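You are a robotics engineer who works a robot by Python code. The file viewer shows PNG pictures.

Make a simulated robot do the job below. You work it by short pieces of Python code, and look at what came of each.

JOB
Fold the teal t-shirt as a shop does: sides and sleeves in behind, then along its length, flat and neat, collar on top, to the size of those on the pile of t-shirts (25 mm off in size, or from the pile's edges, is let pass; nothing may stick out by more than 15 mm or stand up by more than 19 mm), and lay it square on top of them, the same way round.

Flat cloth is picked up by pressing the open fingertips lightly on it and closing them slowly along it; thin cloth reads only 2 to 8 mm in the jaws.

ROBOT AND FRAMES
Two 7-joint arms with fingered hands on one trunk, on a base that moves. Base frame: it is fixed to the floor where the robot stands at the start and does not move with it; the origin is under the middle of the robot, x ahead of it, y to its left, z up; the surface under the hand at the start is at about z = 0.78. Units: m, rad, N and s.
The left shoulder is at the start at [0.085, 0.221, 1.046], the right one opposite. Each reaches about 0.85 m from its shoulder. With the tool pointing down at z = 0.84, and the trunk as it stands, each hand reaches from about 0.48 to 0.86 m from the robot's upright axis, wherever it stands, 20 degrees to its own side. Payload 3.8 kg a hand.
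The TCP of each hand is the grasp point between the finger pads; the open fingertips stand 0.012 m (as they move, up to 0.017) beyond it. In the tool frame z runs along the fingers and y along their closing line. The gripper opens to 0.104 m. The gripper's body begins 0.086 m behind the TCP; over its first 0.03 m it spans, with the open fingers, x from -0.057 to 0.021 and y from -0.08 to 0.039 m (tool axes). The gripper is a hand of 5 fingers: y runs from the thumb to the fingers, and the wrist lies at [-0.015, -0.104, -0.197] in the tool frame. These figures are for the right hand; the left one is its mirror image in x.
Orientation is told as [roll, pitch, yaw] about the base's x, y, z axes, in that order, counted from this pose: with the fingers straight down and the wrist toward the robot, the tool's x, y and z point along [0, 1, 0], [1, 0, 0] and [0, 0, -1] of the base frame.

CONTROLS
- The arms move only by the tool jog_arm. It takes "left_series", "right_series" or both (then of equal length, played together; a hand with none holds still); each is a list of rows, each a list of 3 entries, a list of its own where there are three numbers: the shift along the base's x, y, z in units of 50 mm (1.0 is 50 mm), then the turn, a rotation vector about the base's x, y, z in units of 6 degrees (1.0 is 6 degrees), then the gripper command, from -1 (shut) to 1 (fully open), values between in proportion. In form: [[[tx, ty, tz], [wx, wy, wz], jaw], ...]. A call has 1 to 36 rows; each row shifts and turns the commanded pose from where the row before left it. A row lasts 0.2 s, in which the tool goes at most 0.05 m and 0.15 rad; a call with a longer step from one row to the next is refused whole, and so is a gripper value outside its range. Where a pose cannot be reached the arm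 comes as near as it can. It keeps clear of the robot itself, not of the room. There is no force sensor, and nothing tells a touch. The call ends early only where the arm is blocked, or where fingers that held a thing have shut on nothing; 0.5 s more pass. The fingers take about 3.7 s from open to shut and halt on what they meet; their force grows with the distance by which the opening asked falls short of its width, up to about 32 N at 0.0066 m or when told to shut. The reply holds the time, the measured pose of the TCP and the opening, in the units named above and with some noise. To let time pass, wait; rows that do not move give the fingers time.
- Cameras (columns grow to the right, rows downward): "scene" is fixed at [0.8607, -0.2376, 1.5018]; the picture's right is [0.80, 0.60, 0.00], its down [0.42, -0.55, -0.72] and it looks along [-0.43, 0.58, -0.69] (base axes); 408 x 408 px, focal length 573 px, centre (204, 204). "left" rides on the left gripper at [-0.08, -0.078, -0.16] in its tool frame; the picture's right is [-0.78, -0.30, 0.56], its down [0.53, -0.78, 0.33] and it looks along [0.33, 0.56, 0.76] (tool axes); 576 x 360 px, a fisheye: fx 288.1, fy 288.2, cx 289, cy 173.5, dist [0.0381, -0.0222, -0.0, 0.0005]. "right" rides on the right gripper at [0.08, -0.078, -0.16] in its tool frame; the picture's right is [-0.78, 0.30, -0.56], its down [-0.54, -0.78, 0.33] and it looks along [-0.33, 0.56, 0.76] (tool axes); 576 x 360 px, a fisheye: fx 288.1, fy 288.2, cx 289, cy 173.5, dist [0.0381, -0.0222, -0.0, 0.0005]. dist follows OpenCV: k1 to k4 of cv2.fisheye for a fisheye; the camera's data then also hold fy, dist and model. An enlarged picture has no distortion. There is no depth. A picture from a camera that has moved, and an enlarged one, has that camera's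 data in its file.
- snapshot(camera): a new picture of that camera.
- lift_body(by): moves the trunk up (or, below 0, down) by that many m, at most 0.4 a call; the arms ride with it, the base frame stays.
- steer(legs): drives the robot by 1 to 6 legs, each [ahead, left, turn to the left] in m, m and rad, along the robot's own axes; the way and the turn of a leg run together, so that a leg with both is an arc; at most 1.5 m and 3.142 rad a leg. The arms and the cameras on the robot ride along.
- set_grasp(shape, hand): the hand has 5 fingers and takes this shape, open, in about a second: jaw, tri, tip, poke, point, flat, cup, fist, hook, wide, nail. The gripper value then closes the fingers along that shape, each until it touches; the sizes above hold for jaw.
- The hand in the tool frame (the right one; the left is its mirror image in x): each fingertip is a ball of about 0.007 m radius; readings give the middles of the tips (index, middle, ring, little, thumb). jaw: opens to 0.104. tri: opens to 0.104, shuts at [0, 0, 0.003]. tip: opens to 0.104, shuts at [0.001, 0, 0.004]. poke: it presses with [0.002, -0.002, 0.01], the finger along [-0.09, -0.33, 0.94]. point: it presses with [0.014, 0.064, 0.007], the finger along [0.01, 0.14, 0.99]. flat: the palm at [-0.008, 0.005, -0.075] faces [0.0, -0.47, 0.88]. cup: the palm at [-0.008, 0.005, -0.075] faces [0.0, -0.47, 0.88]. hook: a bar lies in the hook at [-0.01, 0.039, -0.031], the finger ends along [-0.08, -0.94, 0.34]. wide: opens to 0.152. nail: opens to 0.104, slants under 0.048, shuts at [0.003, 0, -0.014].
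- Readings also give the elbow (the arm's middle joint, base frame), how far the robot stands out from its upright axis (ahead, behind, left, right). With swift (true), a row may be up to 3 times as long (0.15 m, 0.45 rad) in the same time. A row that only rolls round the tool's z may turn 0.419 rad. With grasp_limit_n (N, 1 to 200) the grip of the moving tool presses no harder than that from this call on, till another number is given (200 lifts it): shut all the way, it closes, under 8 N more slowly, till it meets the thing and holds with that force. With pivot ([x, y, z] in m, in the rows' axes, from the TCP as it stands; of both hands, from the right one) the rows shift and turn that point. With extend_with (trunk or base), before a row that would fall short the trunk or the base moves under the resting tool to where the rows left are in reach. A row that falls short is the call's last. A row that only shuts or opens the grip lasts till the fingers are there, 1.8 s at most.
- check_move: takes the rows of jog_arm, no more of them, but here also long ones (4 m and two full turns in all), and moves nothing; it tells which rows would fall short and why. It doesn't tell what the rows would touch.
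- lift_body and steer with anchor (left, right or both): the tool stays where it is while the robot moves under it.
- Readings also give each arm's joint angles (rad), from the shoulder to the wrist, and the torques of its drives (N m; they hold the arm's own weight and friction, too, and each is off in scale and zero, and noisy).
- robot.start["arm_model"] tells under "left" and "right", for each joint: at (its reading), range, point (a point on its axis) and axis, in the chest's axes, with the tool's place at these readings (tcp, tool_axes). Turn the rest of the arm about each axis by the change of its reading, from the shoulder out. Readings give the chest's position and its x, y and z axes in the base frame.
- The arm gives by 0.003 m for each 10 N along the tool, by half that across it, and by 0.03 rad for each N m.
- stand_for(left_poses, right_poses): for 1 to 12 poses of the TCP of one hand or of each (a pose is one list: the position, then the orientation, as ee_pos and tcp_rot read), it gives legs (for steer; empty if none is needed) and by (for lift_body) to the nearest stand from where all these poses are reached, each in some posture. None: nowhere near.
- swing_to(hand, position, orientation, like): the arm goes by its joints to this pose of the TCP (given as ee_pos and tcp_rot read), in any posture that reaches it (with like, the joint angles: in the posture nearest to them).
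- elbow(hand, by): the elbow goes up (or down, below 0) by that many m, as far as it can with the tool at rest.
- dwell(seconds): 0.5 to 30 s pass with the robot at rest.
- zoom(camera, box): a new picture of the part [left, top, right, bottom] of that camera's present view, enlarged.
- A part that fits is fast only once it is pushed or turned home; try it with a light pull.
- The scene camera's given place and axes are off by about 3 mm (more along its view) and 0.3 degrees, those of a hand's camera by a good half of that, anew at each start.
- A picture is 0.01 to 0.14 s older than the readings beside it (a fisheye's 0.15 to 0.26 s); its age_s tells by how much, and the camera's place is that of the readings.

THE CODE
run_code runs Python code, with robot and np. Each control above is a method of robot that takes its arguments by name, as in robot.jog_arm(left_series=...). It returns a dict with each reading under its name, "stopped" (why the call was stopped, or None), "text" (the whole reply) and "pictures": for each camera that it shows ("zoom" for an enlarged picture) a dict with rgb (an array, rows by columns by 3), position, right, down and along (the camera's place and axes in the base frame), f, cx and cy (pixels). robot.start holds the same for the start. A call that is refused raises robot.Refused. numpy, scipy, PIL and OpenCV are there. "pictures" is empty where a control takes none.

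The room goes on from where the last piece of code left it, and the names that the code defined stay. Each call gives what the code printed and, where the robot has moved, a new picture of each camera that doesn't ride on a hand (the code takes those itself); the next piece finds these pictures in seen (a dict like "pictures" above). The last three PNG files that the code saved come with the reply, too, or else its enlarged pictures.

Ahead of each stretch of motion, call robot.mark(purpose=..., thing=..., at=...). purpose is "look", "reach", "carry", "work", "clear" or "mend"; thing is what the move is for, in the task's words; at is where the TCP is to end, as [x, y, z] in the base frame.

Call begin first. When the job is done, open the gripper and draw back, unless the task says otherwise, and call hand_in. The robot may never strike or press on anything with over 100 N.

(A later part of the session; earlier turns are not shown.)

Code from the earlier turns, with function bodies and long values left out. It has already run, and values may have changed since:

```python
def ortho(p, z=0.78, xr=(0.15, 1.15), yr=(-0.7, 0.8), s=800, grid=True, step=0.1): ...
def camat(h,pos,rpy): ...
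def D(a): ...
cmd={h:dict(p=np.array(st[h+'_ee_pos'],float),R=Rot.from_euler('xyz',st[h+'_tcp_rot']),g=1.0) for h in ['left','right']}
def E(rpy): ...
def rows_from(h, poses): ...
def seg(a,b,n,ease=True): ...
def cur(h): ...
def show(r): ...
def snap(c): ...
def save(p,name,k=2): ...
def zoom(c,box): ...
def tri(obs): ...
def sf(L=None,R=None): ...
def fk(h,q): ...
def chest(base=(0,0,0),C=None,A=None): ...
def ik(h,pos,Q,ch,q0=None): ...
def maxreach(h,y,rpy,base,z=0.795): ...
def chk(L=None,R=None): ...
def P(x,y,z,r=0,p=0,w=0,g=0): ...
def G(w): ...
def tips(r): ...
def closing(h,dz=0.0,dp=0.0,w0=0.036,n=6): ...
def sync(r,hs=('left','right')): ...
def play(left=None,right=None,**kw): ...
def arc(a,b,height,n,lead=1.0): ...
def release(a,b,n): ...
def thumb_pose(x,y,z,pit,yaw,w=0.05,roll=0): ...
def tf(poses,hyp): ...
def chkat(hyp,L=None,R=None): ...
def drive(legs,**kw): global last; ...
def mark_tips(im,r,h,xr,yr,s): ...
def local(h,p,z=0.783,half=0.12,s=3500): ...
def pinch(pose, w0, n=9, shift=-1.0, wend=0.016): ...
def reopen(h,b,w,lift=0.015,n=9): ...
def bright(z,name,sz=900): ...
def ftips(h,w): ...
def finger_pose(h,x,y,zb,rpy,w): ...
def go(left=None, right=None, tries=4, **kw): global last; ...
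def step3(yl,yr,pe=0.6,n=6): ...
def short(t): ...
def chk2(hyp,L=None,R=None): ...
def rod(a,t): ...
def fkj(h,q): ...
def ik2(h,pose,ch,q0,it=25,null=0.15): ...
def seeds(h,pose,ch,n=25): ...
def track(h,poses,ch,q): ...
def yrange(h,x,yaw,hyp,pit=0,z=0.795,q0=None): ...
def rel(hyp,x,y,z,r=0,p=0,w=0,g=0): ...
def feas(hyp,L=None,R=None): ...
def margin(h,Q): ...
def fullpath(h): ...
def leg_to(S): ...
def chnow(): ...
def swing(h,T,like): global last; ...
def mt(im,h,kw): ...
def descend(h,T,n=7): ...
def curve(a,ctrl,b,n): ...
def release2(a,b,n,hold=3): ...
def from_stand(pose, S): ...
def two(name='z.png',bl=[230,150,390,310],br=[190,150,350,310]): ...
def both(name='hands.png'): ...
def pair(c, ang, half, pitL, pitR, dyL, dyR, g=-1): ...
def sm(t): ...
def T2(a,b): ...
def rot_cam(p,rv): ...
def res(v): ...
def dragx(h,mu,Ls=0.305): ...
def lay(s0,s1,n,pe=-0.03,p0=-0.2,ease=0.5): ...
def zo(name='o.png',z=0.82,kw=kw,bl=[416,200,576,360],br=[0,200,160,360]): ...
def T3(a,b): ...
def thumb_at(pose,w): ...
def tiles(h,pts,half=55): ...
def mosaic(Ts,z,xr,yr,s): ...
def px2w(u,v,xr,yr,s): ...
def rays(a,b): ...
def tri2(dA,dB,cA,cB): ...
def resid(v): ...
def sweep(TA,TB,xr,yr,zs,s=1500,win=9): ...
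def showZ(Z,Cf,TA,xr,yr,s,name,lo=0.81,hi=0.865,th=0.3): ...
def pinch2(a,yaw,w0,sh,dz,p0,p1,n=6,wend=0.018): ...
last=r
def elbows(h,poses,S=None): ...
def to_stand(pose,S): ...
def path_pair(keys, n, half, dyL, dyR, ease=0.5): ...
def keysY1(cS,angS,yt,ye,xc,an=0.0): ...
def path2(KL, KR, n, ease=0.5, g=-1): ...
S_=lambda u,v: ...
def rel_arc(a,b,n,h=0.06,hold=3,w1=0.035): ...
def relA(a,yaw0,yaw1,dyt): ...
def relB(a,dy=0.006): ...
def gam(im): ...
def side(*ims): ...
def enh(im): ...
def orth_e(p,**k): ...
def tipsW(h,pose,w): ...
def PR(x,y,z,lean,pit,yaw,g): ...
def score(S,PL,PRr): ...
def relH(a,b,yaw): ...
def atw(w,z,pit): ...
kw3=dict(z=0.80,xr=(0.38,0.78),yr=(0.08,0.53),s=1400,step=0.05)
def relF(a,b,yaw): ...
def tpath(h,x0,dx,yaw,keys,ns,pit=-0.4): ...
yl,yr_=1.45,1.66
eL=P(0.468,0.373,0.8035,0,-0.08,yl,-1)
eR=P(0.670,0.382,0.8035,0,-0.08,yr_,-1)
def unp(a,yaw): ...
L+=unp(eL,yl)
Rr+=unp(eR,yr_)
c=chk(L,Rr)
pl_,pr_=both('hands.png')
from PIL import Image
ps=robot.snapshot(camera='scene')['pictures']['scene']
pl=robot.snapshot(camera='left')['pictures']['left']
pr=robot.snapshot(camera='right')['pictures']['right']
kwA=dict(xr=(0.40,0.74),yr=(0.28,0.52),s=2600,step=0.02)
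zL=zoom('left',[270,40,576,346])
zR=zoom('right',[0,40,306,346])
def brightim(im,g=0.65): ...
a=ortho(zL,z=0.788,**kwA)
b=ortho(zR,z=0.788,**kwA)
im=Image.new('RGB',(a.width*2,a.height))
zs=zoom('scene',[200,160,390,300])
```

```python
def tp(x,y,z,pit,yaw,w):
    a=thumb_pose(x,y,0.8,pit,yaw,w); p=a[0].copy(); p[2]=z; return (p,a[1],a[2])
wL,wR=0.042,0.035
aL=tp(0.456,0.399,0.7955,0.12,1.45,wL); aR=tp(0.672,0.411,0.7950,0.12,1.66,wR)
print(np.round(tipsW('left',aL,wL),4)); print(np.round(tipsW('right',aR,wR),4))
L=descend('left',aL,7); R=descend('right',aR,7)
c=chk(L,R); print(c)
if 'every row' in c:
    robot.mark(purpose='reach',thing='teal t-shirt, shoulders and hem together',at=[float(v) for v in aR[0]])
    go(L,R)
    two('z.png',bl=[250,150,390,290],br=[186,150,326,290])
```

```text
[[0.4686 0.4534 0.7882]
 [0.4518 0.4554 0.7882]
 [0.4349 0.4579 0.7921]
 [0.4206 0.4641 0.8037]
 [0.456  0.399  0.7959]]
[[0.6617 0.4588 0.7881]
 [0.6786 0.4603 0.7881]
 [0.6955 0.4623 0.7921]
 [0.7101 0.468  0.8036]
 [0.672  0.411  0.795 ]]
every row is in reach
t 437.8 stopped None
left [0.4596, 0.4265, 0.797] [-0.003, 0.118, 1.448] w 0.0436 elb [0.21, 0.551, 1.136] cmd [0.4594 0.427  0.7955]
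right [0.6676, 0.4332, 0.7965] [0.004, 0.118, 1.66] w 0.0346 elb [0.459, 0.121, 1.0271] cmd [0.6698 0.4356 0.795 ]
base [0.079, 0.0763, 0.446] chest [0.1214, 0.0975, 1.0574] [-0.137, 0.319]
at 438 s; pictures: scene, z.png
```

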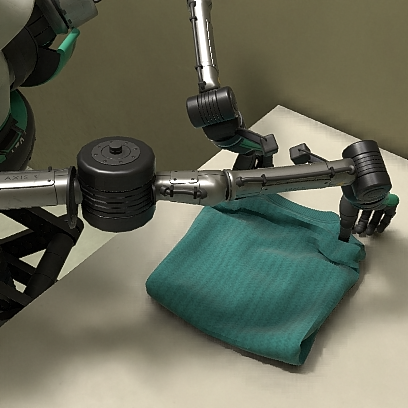

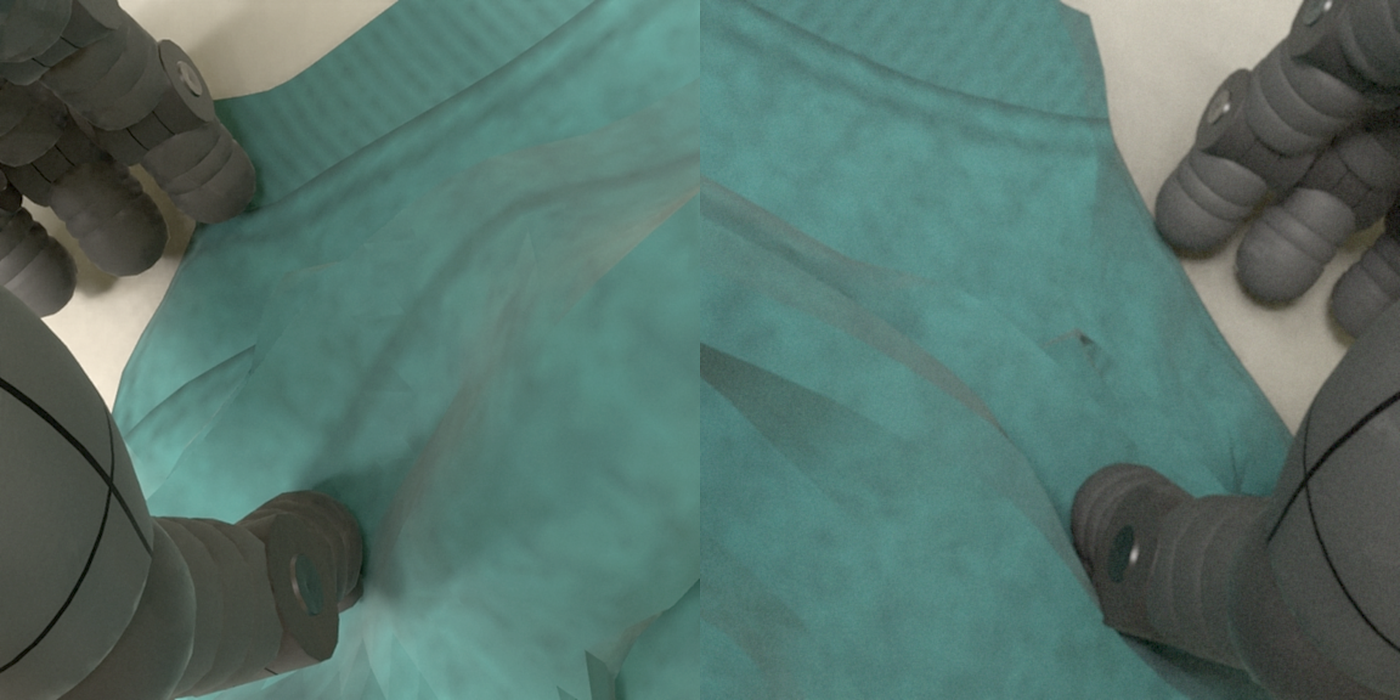

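```python
for w in [0.05,0.042,0.035,0.028,0.02,0.014,0.008,0.002]:
    print(w,np.round(ftips('right',w),4).tolist())
print(last['text'][-1500:])
```

```text
0.05 [[0.006, 0.032, 0.004], [-0.011, 0.032, 0.004], [-0.028, 0.032, 0.0], [-0.043, 0.035, -0.012], [0.0, -0.032, 0.003]]
0.042 [[0.006, 0.028, 0.004], [-0.011, 0.028, 0.004], [-0.028, 0.028, 0.0], [-0.043, 0.031, -0.012], [0.0, -0.028, 0.003]]
0.035 [[0.006, 0.0245, 0.004], [-0.011, 0.0245, 0.004], [-0.028, 0.0245, 0.0], [-0.043, 0.0275, -0.012], [0.0, -0.0245, 0.003]]
0.028 [[0.006, 0.021, 0.004], [-0.011, 0.021, 0.004], [-0.028, 0.021, 0.0], [-0.043, 0.024, -0.012], [0.0, -0.021, 0.003]]
0.02 [[0.006, 0.017, 0.004], [-0.011, 0.017, 0.004], [-0.028, 0.017, 0.0], [-0.043, 0.02, -0.012], [0.0, -0.017, 0.003]]
0.014 [[0.006, 0.014, 0.004], [-0.011, 0.014, 0.004], [-0.028, 0.014, 0.0], [-0.043, 0.017, -0.012], [0.0, -0.014, 0.003]]
0.008 [[0.006, 0.011, 0.004], [-0.011, 0.011, 0.004], [-0.028, 0.011, 0.0], [-0.043, 0.014, -0.012], [0.0, -0.011, 0.003]]
0.002 [[0.006, 0.008, 0.004], [-0.011, 0.008, 0.004], [-0.028, 0.008, 0.0], [-0.043, 0.011, -0.012], [0.0, -0.008, 0.003]]
time_s: 437.8
left_ee_pos: [0.4596, 0.4265, 0.797]
left_tcp_rot: [-0.003, 0.118, 1.448]
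left_grip_width: 0.0436
left_shape: jaw
left_fingertips: [[-0.0064, 0.0284, 0.0041], [0.0101, 0.0297, 0.0044], [0.0271, 0.0284, 0.0002], [0.0432, 0.0308, -0.0125], [-0.0002, -0.0284, 0.0028]]
left_joint angles: [2.26, 0.621, -2.147, 2.035, 1.361, -1.508, 2.377]
left_joint torques: [11.37, -0.26, 5.31, -0.64, -0.51, -0.23, 0.02]
left_elbow: [0.21, 0.551, 1.136]
right_ee_pos: [0.6676, 0.4332, 0.7965]
right_tcp_rot: [0.004, 0.118, 1.66]
right_grip_width: 0.0346
right_shape: jaw
right_fingertips: [[0.006, 0.0239, 0.0044], [-0.0111, 0.0251, 0.0042], [-0.0272, 0.0247, 0.0006], [-0.0429, 0.0274, -0.0129], [0.0002, -0.0249, 0.0026]]
right_joint angles: [1.782, -0.236, -1.726, 0.201, 2.103, -1.133, -0.885]
right_joint torques: [18.16, -1.25, 2.86, -0.42, 0.33, 0.19, -0.05]
right_elbow: [0.459, 0.121, 1.0271]
left joints allow a turn about the tool's z of: [1.571, -1.222]
right joints allow a turn about the tool's z of: [1.571, 0.0]
trunk travel left (down, up): [-0.137, 0.319]
robot x, y, heading: [0.079, 0.0763, 0.446]
stands out: [0.75, 0.37, 0.44, 0.36]
chest position: [0.1214, 0.0975, 1.0574]
chest axes: [[0.8711, 0.4152, -0.2622], [-0.4302, 0.9027, 0.0], [0.2367, 0.1128, 0.965]]
at 438 s; pictures: none, as the robot has not moved
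```

```python
def pinchT(h,tx,ty,yaw,w0,p0,p1,zf,n=7,wend=0.018):
    out=[]
    for i in range(0,n+1):
        t=i/n; w=w0+(wend-w0)*t; p=p0+(p1-p0)*t
        a=thumb_pose(tx,ty,0.8,p,yaw,w); T=tipsW(h,a,w); q=a[0].copy(); q[2]+=zf-T[:2,2].min()
        out.append((q,a[1],a[2]))
    return out
L=pinchT('left',0.456,0.399,1.45,wL,0.15,0.21,0.7863); R=pinchT('right',0.671,0.410,1.66,wR,0.16,0.21,0.7863)
def shutrows(a,yaw,n=3,sh=-0.003):
    d=np.array([np.cos(yaw),np.sin(yaw),0]); return [(a[0]+d*sh*(i+1)/n,a[1],-1) for i in range(n)]+[(a[0]+d*sh,a[1],-1)]
L+=shutrows(L[-1],1.45); R+=shutrows(R[-1],1.66)
for a in L: print(np.round(a[0],4),round(float(a[2]),2))
c=chk(L,R); print(c)
if 'every row' in c:
    robot.mark(purpose='reach',thing='teal t-shirt, shoulders and hem together',at=[float(v) for v in R[-1][0]])
    go(L,R)
    two('z.png',bl=[240,130,400,290],br=[176,130,336,290])
```

```text
[0.4594 0.4269 0.7944] -0.19
[0.4592 0.4252 0.7944] -0.26
[0.459  0.4235 0.7943] -0.32
[0.4588 0.4219 0.7942] -0.39
[0.4586 0.4202 0.7941] -0.46
[0.4584 0.4185 0.7939] -0.52
[0.4582 0.4168 0.7938] -0.59
[0.458  0.4152 0.7935] -0.65
[0.4578 0.4142 0.7935] -1.0
[0.4577 0.4132 0.7935] -1.0
[0.4576 0.4122 0.7935] -1.0
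[0.4576 0.4122 0.7935] -1.0
every row is in reach
t 441.3 stopped None
left [0.4588, 0.4118, 0.7956] [0.0, 0.208, 1.45] w 0.0122 elb [0.207, 0.555, 1.131] cmd [0.4576 0.4122 0.7935]
right [0.6686, 0.4215, 0.7956] [0.005, 0.168, 1.658] w 0.0068 elb [0.4721, 0.1081, 1.0331] cmd [0.6698 0.4232 0.7935]
base [0.079, 0.0763, 0.446] chest [0.1216, 0.0981, 1.0568] [-0.137, 0.319]
at 441 s; pictures: scene, z.png
```

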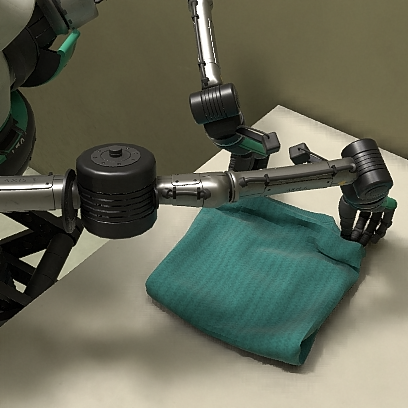

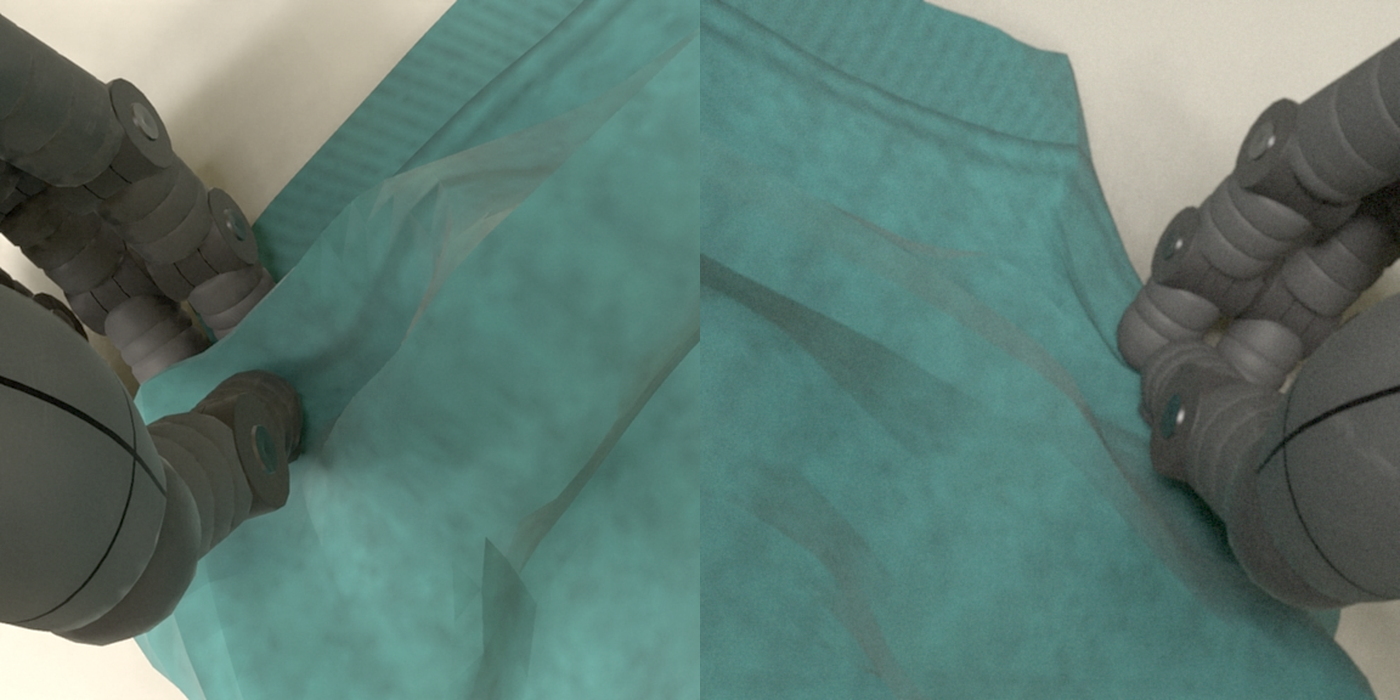

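```python
two('z.png',bl=[270,180,350,260],br=[245,180,325,260])
zs=zoom('scene',[310,195,390,275]); save(zs,'zs.png',k=2)
pl_,pr_=both('hands.png')
print(last['right_fingertips'],last['left_fingertips'])
```

```text
[[0.0059, 0.0094, 0.0027], [-0.0113, 0.0075, 0.0015], [-0.0281, 0.0079, 0.001], [-0.0424, 0.0079, -0.0115], [0.0001, 0.002, -0.002]] [[-0.0058, 0.0119, 0.0033], [0.011, 0.0135, 0.0026], [0.028, 0.0093, 0.0004], [0.0429, 0.0109, -0.0119], [-0.0019, -0.006, 0.0004]]
at 441 s; pictures: z.png, zs.png, hands.png
```

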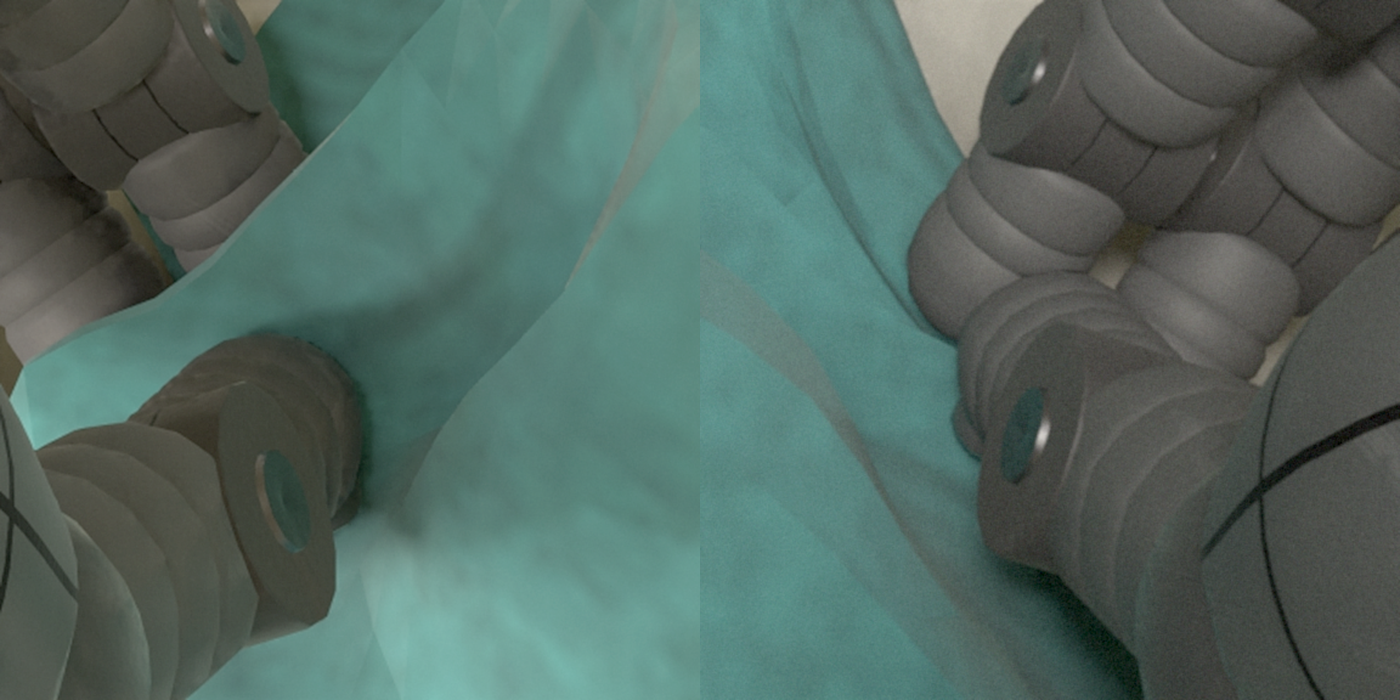

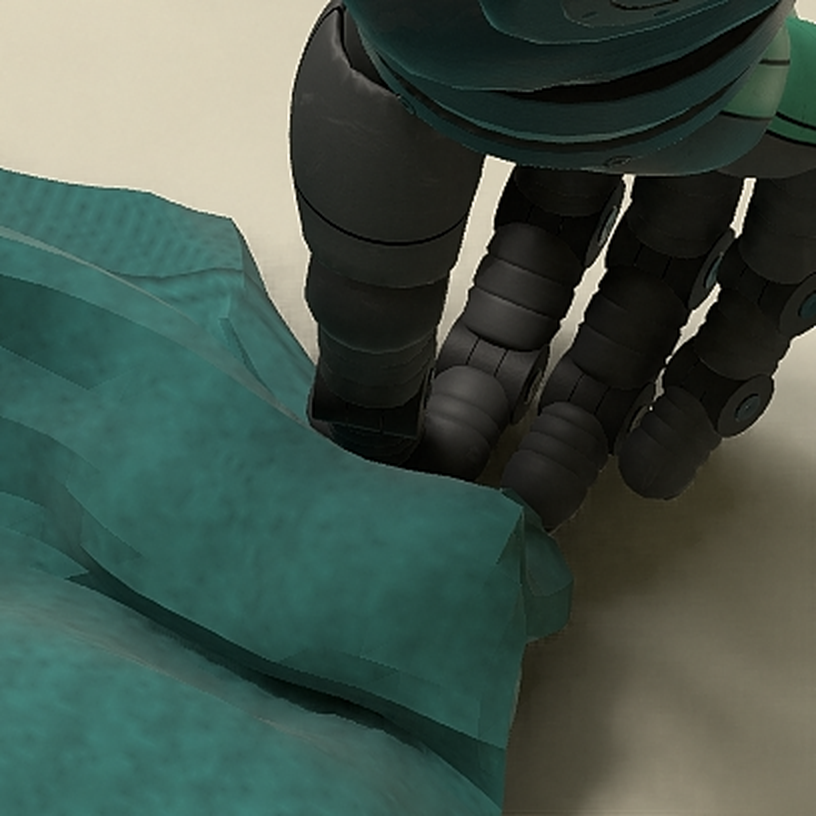

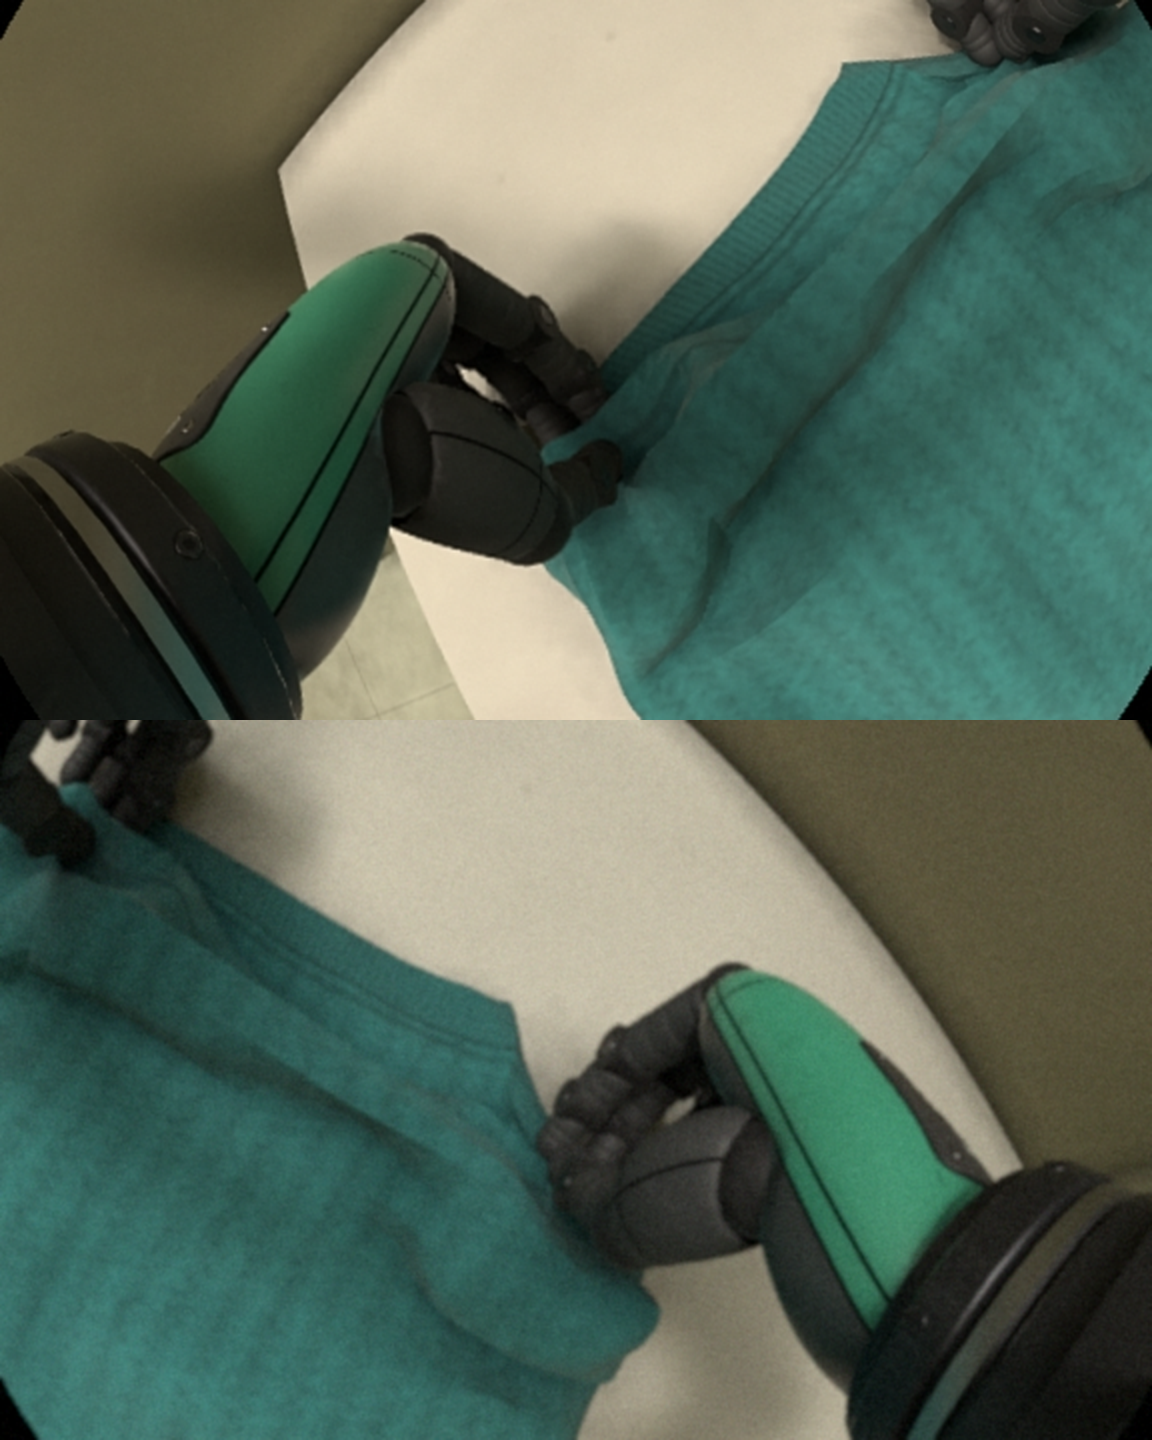

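```python
a=cur('right'); b=(a[0]+[0,0.002,0.035],E([0,0.10,1.66]),-1)
R=seg(a,b,4)
c=chk(None,R); print(c)
if 'every row' in c:
    robot.mark(purpose='mend',thing='teal t-shirt, far shoulder',at=[float(v) for v in b[0]])
    go(None,R)
    zR=zoom('right',[170,130,350,310]); brightim(Image.fromarray(zR['rgb']).resize((900,900),Image.LANCZOS)).save('z.png')
    zs=zoom('scene',[290,175,390,275]); save(zs,'zs.png',k=2)
    print(last['right_fingertips'])
```

```text
every row is in reach
stopped in row 4 (right hand): the held thing left the tool; the commanded pose is now the measured one
t 444.1 stopped None
left [0.4593, 0.4122, 0.7968] [0.0, 0.208, 1.45] w 0.0054 elb [0.2062, 0.5551, 1.1318] cmd [0.4594 0.4122 0.7966]
right [0.6693, 0.4255, 0.8289] [0.0, 0.099, 1.658] w 0.0 elb [0.4941, 0.0791, 1.047] cmd [0.6698 0.4252 0.8285]
base [0.0789, 0.0763, 0.446] chest [0.1213, 0.0979, 1.0574] [-0.137, 0.319]
[[0.006, 0.0078, 0.0033], [-0.0109, 0.0031, 0.003], [-0.0274, 0.0038, 0.0011], [-0.0423, 0.0056, -0.0113], [0.0, -0.0027, 0.0015]]
at 444 s; pictures: scene, z.png, zs.png
```

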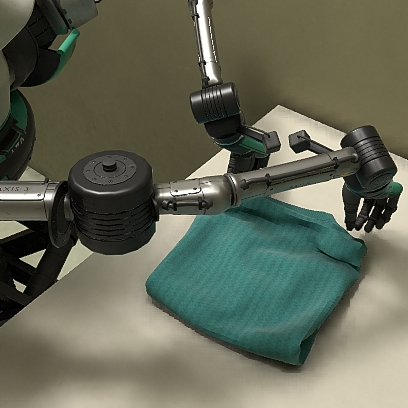

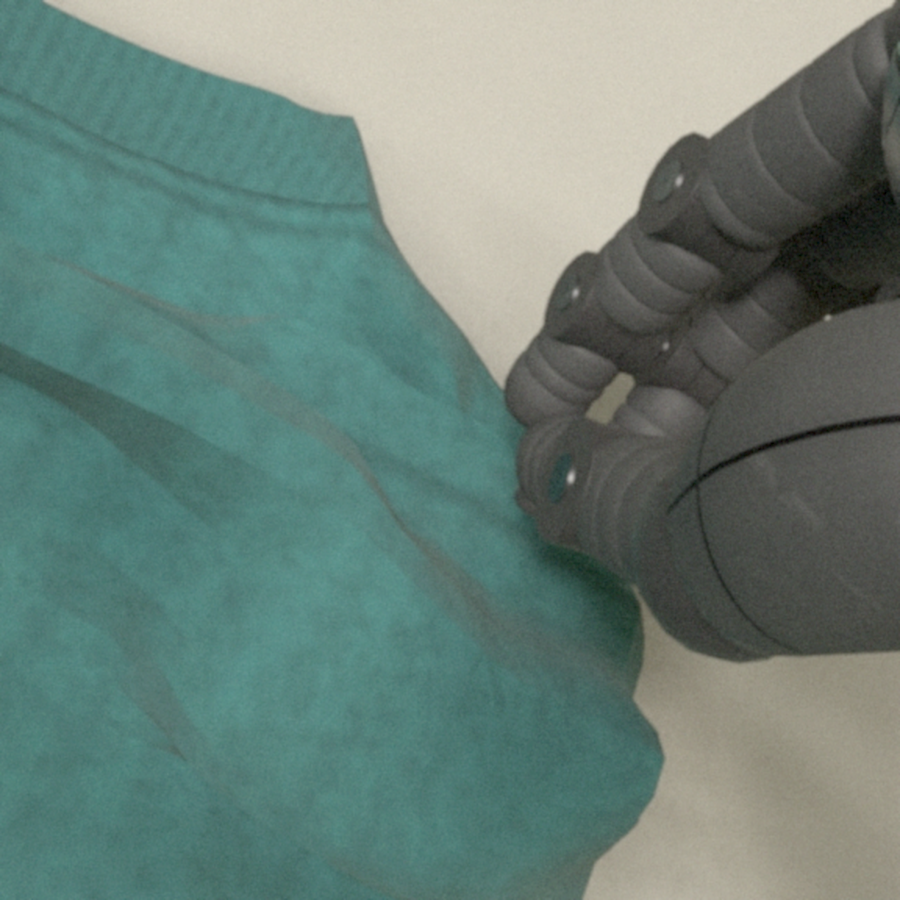

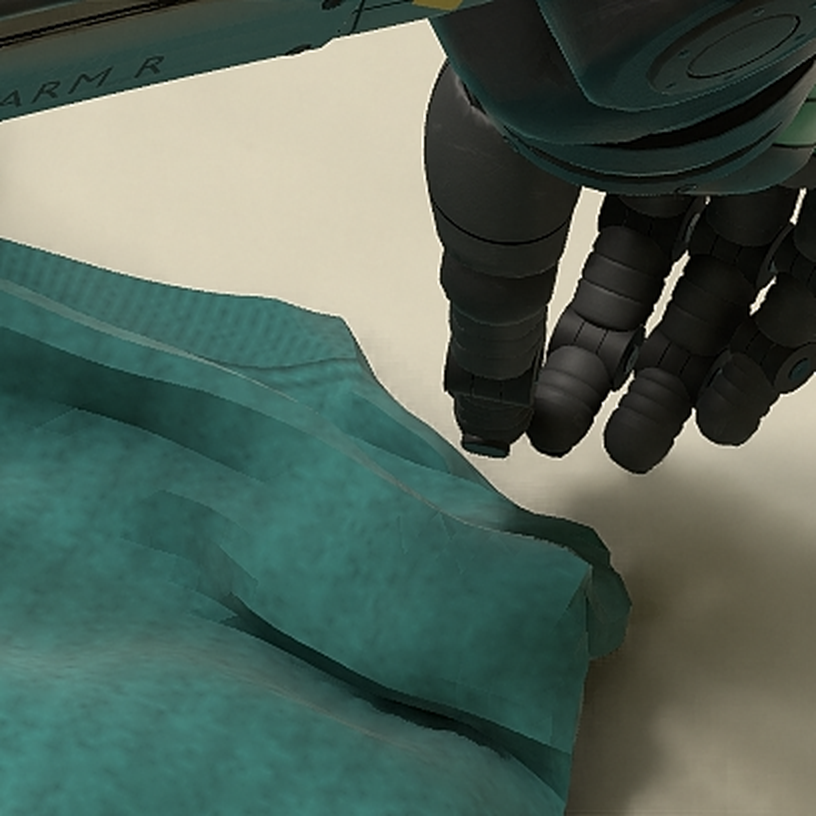

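```python
zL=zoom('left',[270,0,576,306]); zR=zoom('right',[0,40,306,346])
a=ortho(zL,z=0.788,**kwA); b=ortho(zR,z=0.788,**kwA)
im=Image.new('RGB',(a.width*2,a.height)); im.paste(a,(0,0)); im.paste(b,(a.width,0)); brightim(im).save('o.png')
two('z.png',bl=[260,170,360,270],br=[0,20,110,130])
print(last['left_fingertips'])
zl2=zoom('left',[400,0,576,130]); brightim(Image.fromarray(zl2['rgb']).resize((1152,int(1152*zl2['rgb'].shape[0]/zl2['rgb'].shape[1])),Image.LANCZOS)).save('l.png')
```

```text
[[-0.007, 0.0115, 0.0041], [0.0111, 0.0094, 0.0044], [0.0282, 0.0051, 0.0007], [0.0419, 0.0062, -0.012], [-0.003, -0.0057, 0.0008]]
at 444 s; pictures: o.png, z.png, l.png
```

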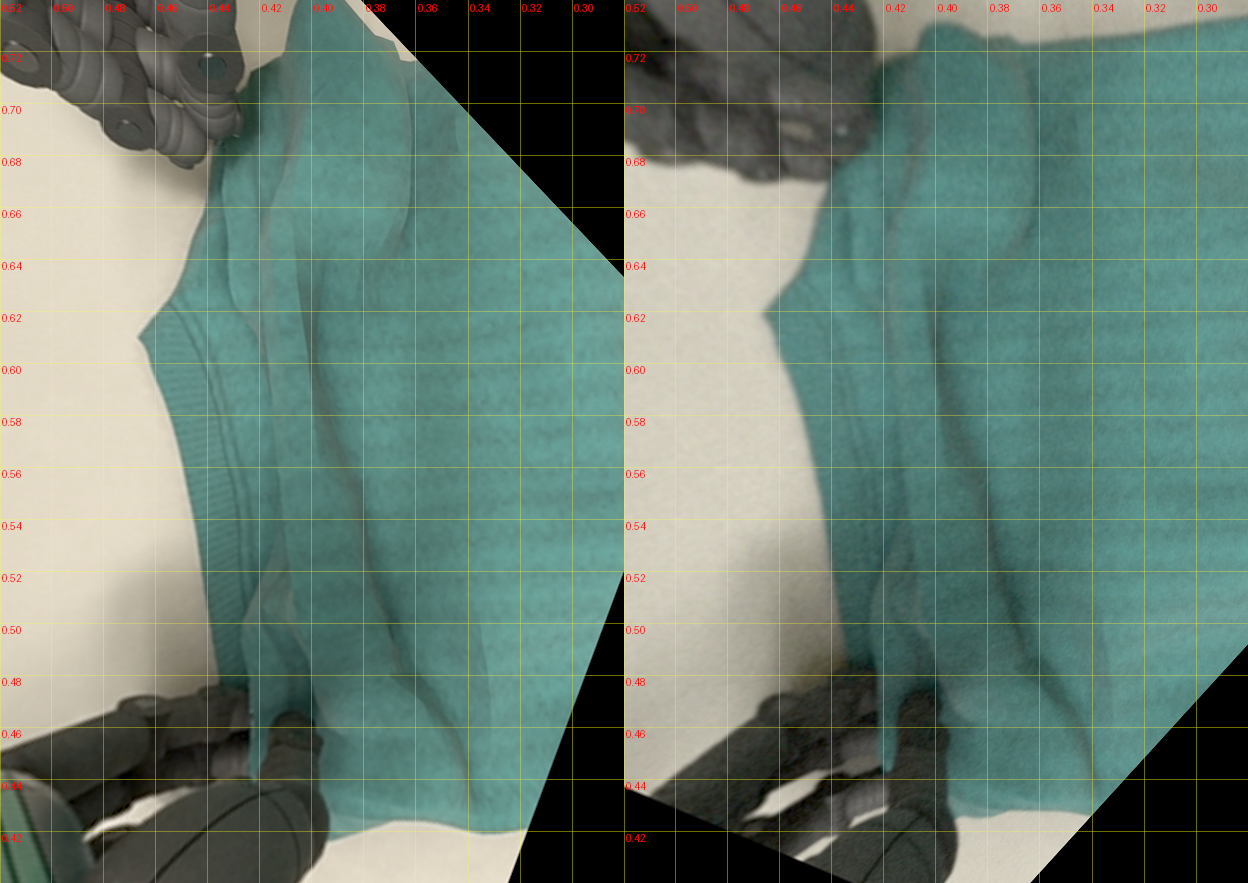

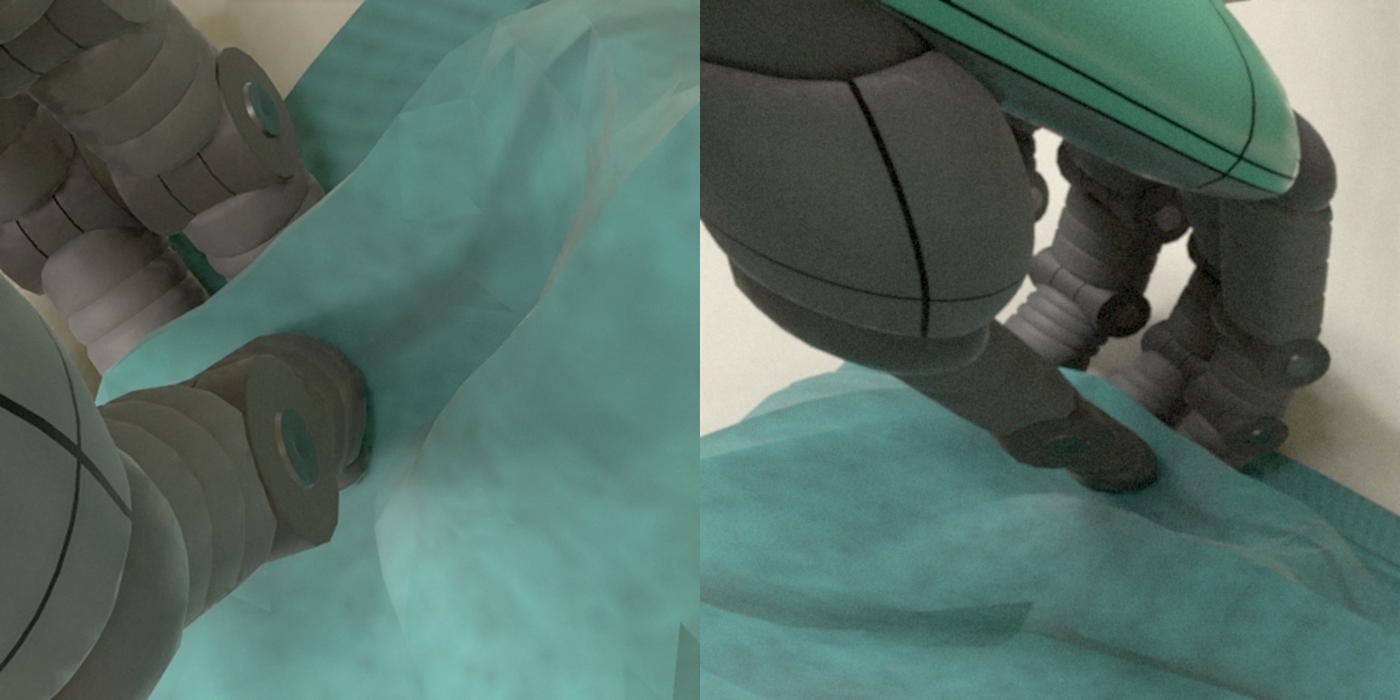

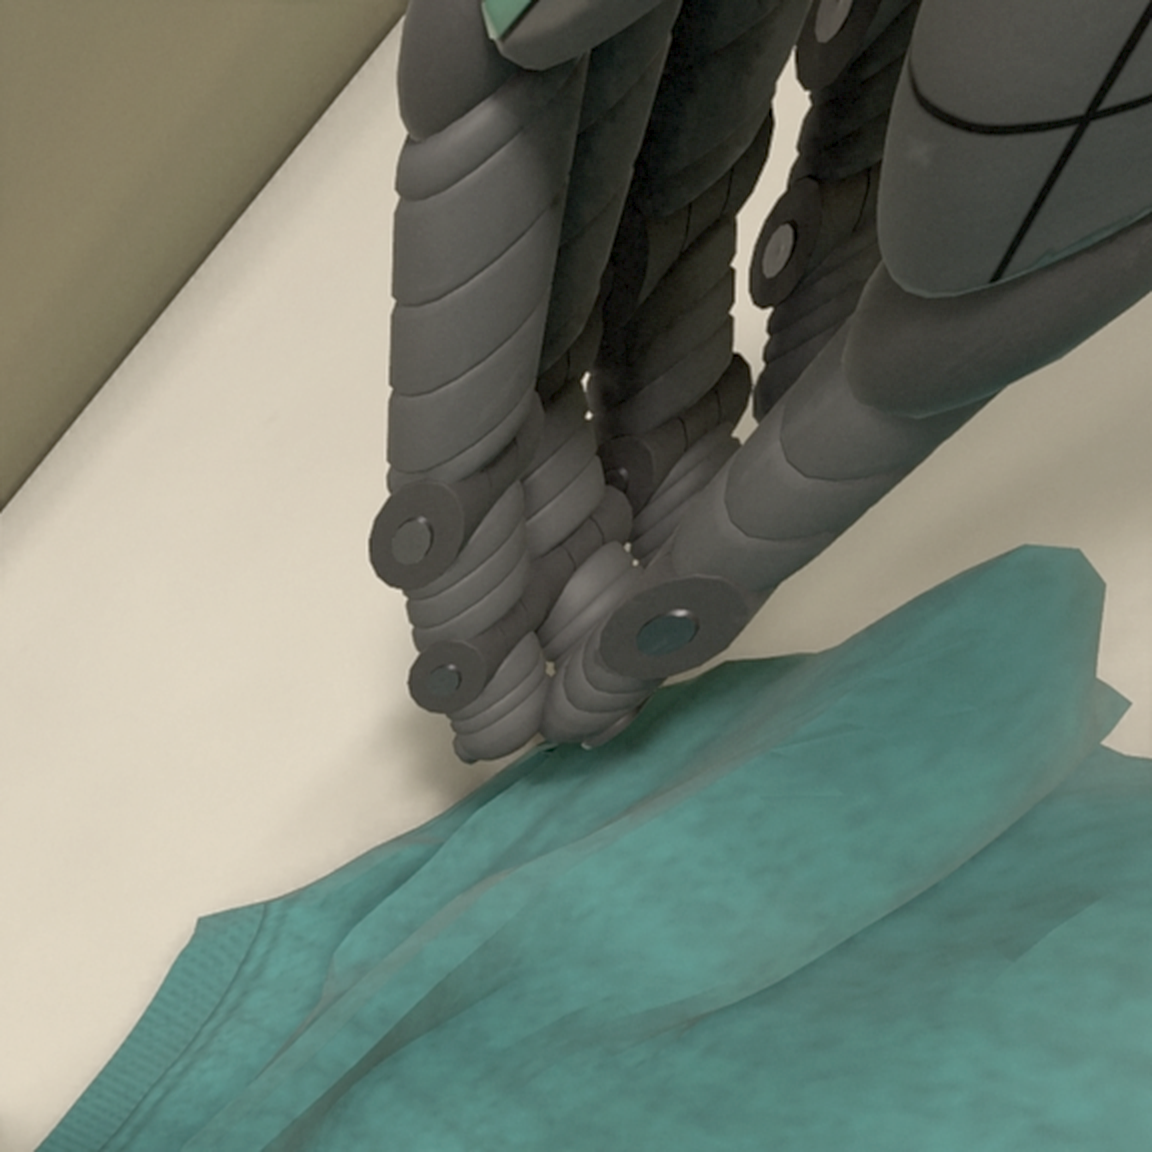

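```python
cmd['left']['g']=-1
a=cur('left'); b=(a[0]+[0,-0.002,0.032],E([0,0.10,1.45]),-1)
L=seg(a,b,5)
a=cur('right'); b2=(a[0]+[-0.006,-0.002,0.018],E([0,0.06,1.66]),G(0.045))
R=[(p,Q,G(w)) for (p,Q,_),w in zip(seg(a,b2,5),np.linspace(0.016,0.045,5))]
c=chk(L,R); print(c)
if 'every row' in c:
    robot.mark(purpose='mend',thing='teal t-shirt, near shoulder',at=[float(v) for v in b[0]])
    go(L,R)
    two('z.png',bl=[250,130,400,280],br=[0,20,150,170])
    pl_,pr_=both('hands.png')
    print(last['left_fingertips'])
```

```text
every row is in reach
t 446.2 stopped None
left [0.4593, 0.4097, 0.8276] [0.0, 0.098, 1.45] w 0.0048 elb [0.2131, 0.543, 1.1491] cmd [0.4594 0.4102 0.8286]
right [0.664, 0.4233, 0.8464] [0.0, 0.061, 1.658] w 0.0456 elb [0.5089, 0.056, 1.0561] cmd [0.6638 0.4232 0.8465]
base [0.079, 0.0763, 0.446] chest [0.1216, 0.0979, 1.0574] [-0.137, 0.319]
[[-0.0069, 0.0098, 0.0041], [0.0113, 0.0077, 0.0027], [0.0282, 0.0051, 0.0007], [0.0419, 0.0062, -0.012], [0.0001, -0.0018, -0.0004]]
at 446 s; pictures: scene, z.png, hands.png
```

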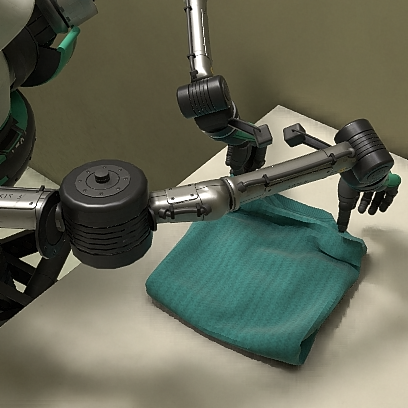

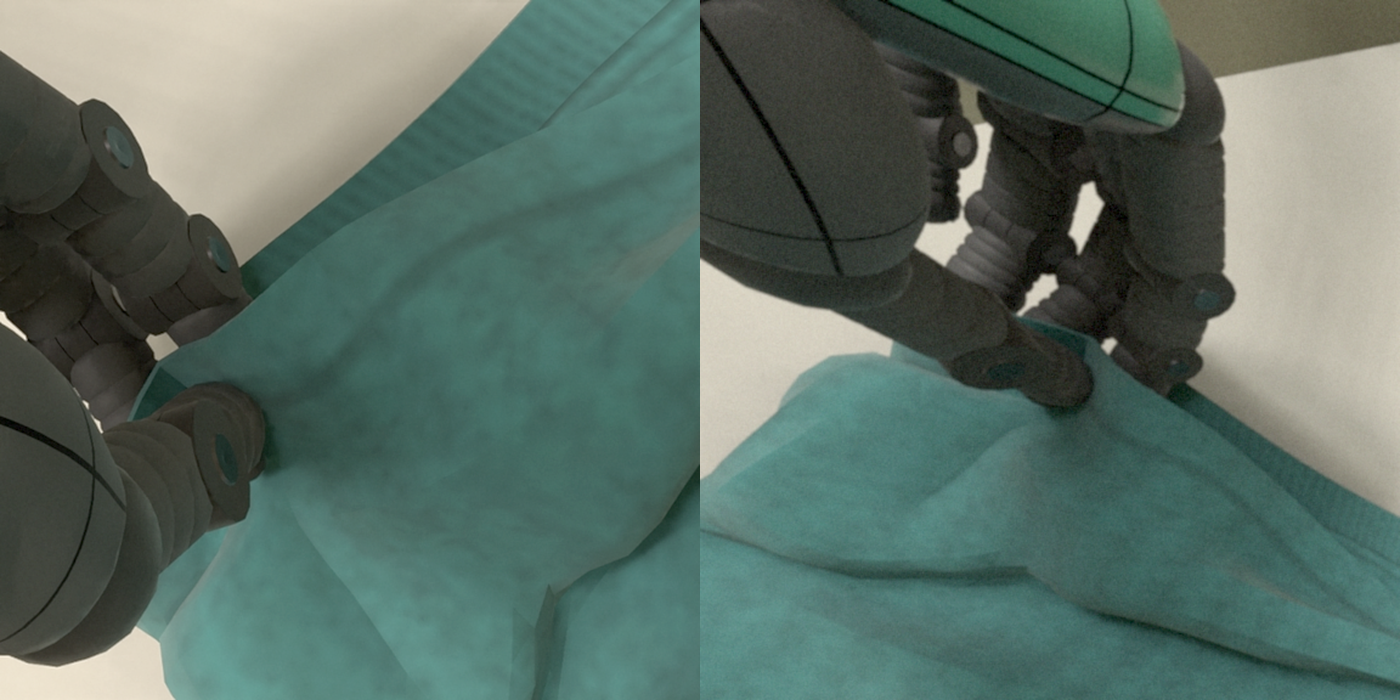

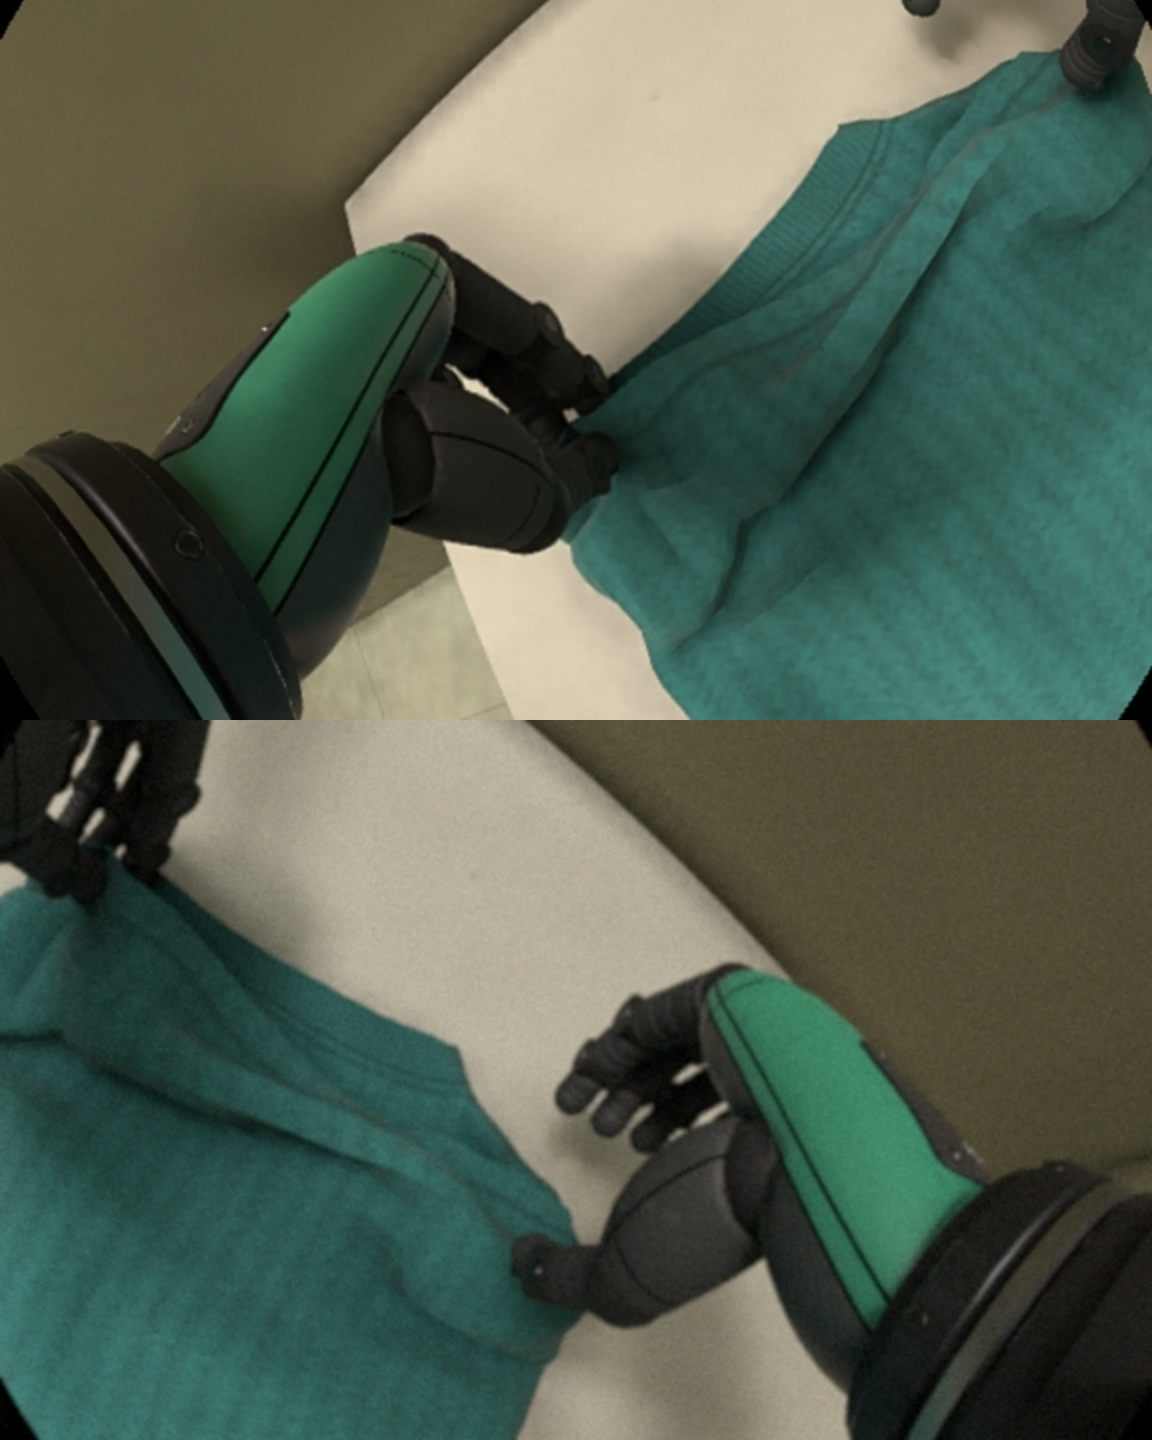

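```python
zL=zoom('left',[270,0,576,306]); zR=zoom('right',[0,30,306,336])
a=ortho(zL,z=0.786,**kwA); b=ortho(zR,z=0.786,**kwA)
im=Image.new('RGB',(a.width*2,a.height)); im.paste(a,(0,0)); im.paste(b,(a.width,0)); brightim(im).save('o.png')
zs=zoom('scene',[200,150,290,240]); brightim(Image.fromarray(zs['rgb']).resize((900,900),Image.LANCZOS)).save('zs.png')
```

```text
at 446 s; pictures: o.png, zs.png
```

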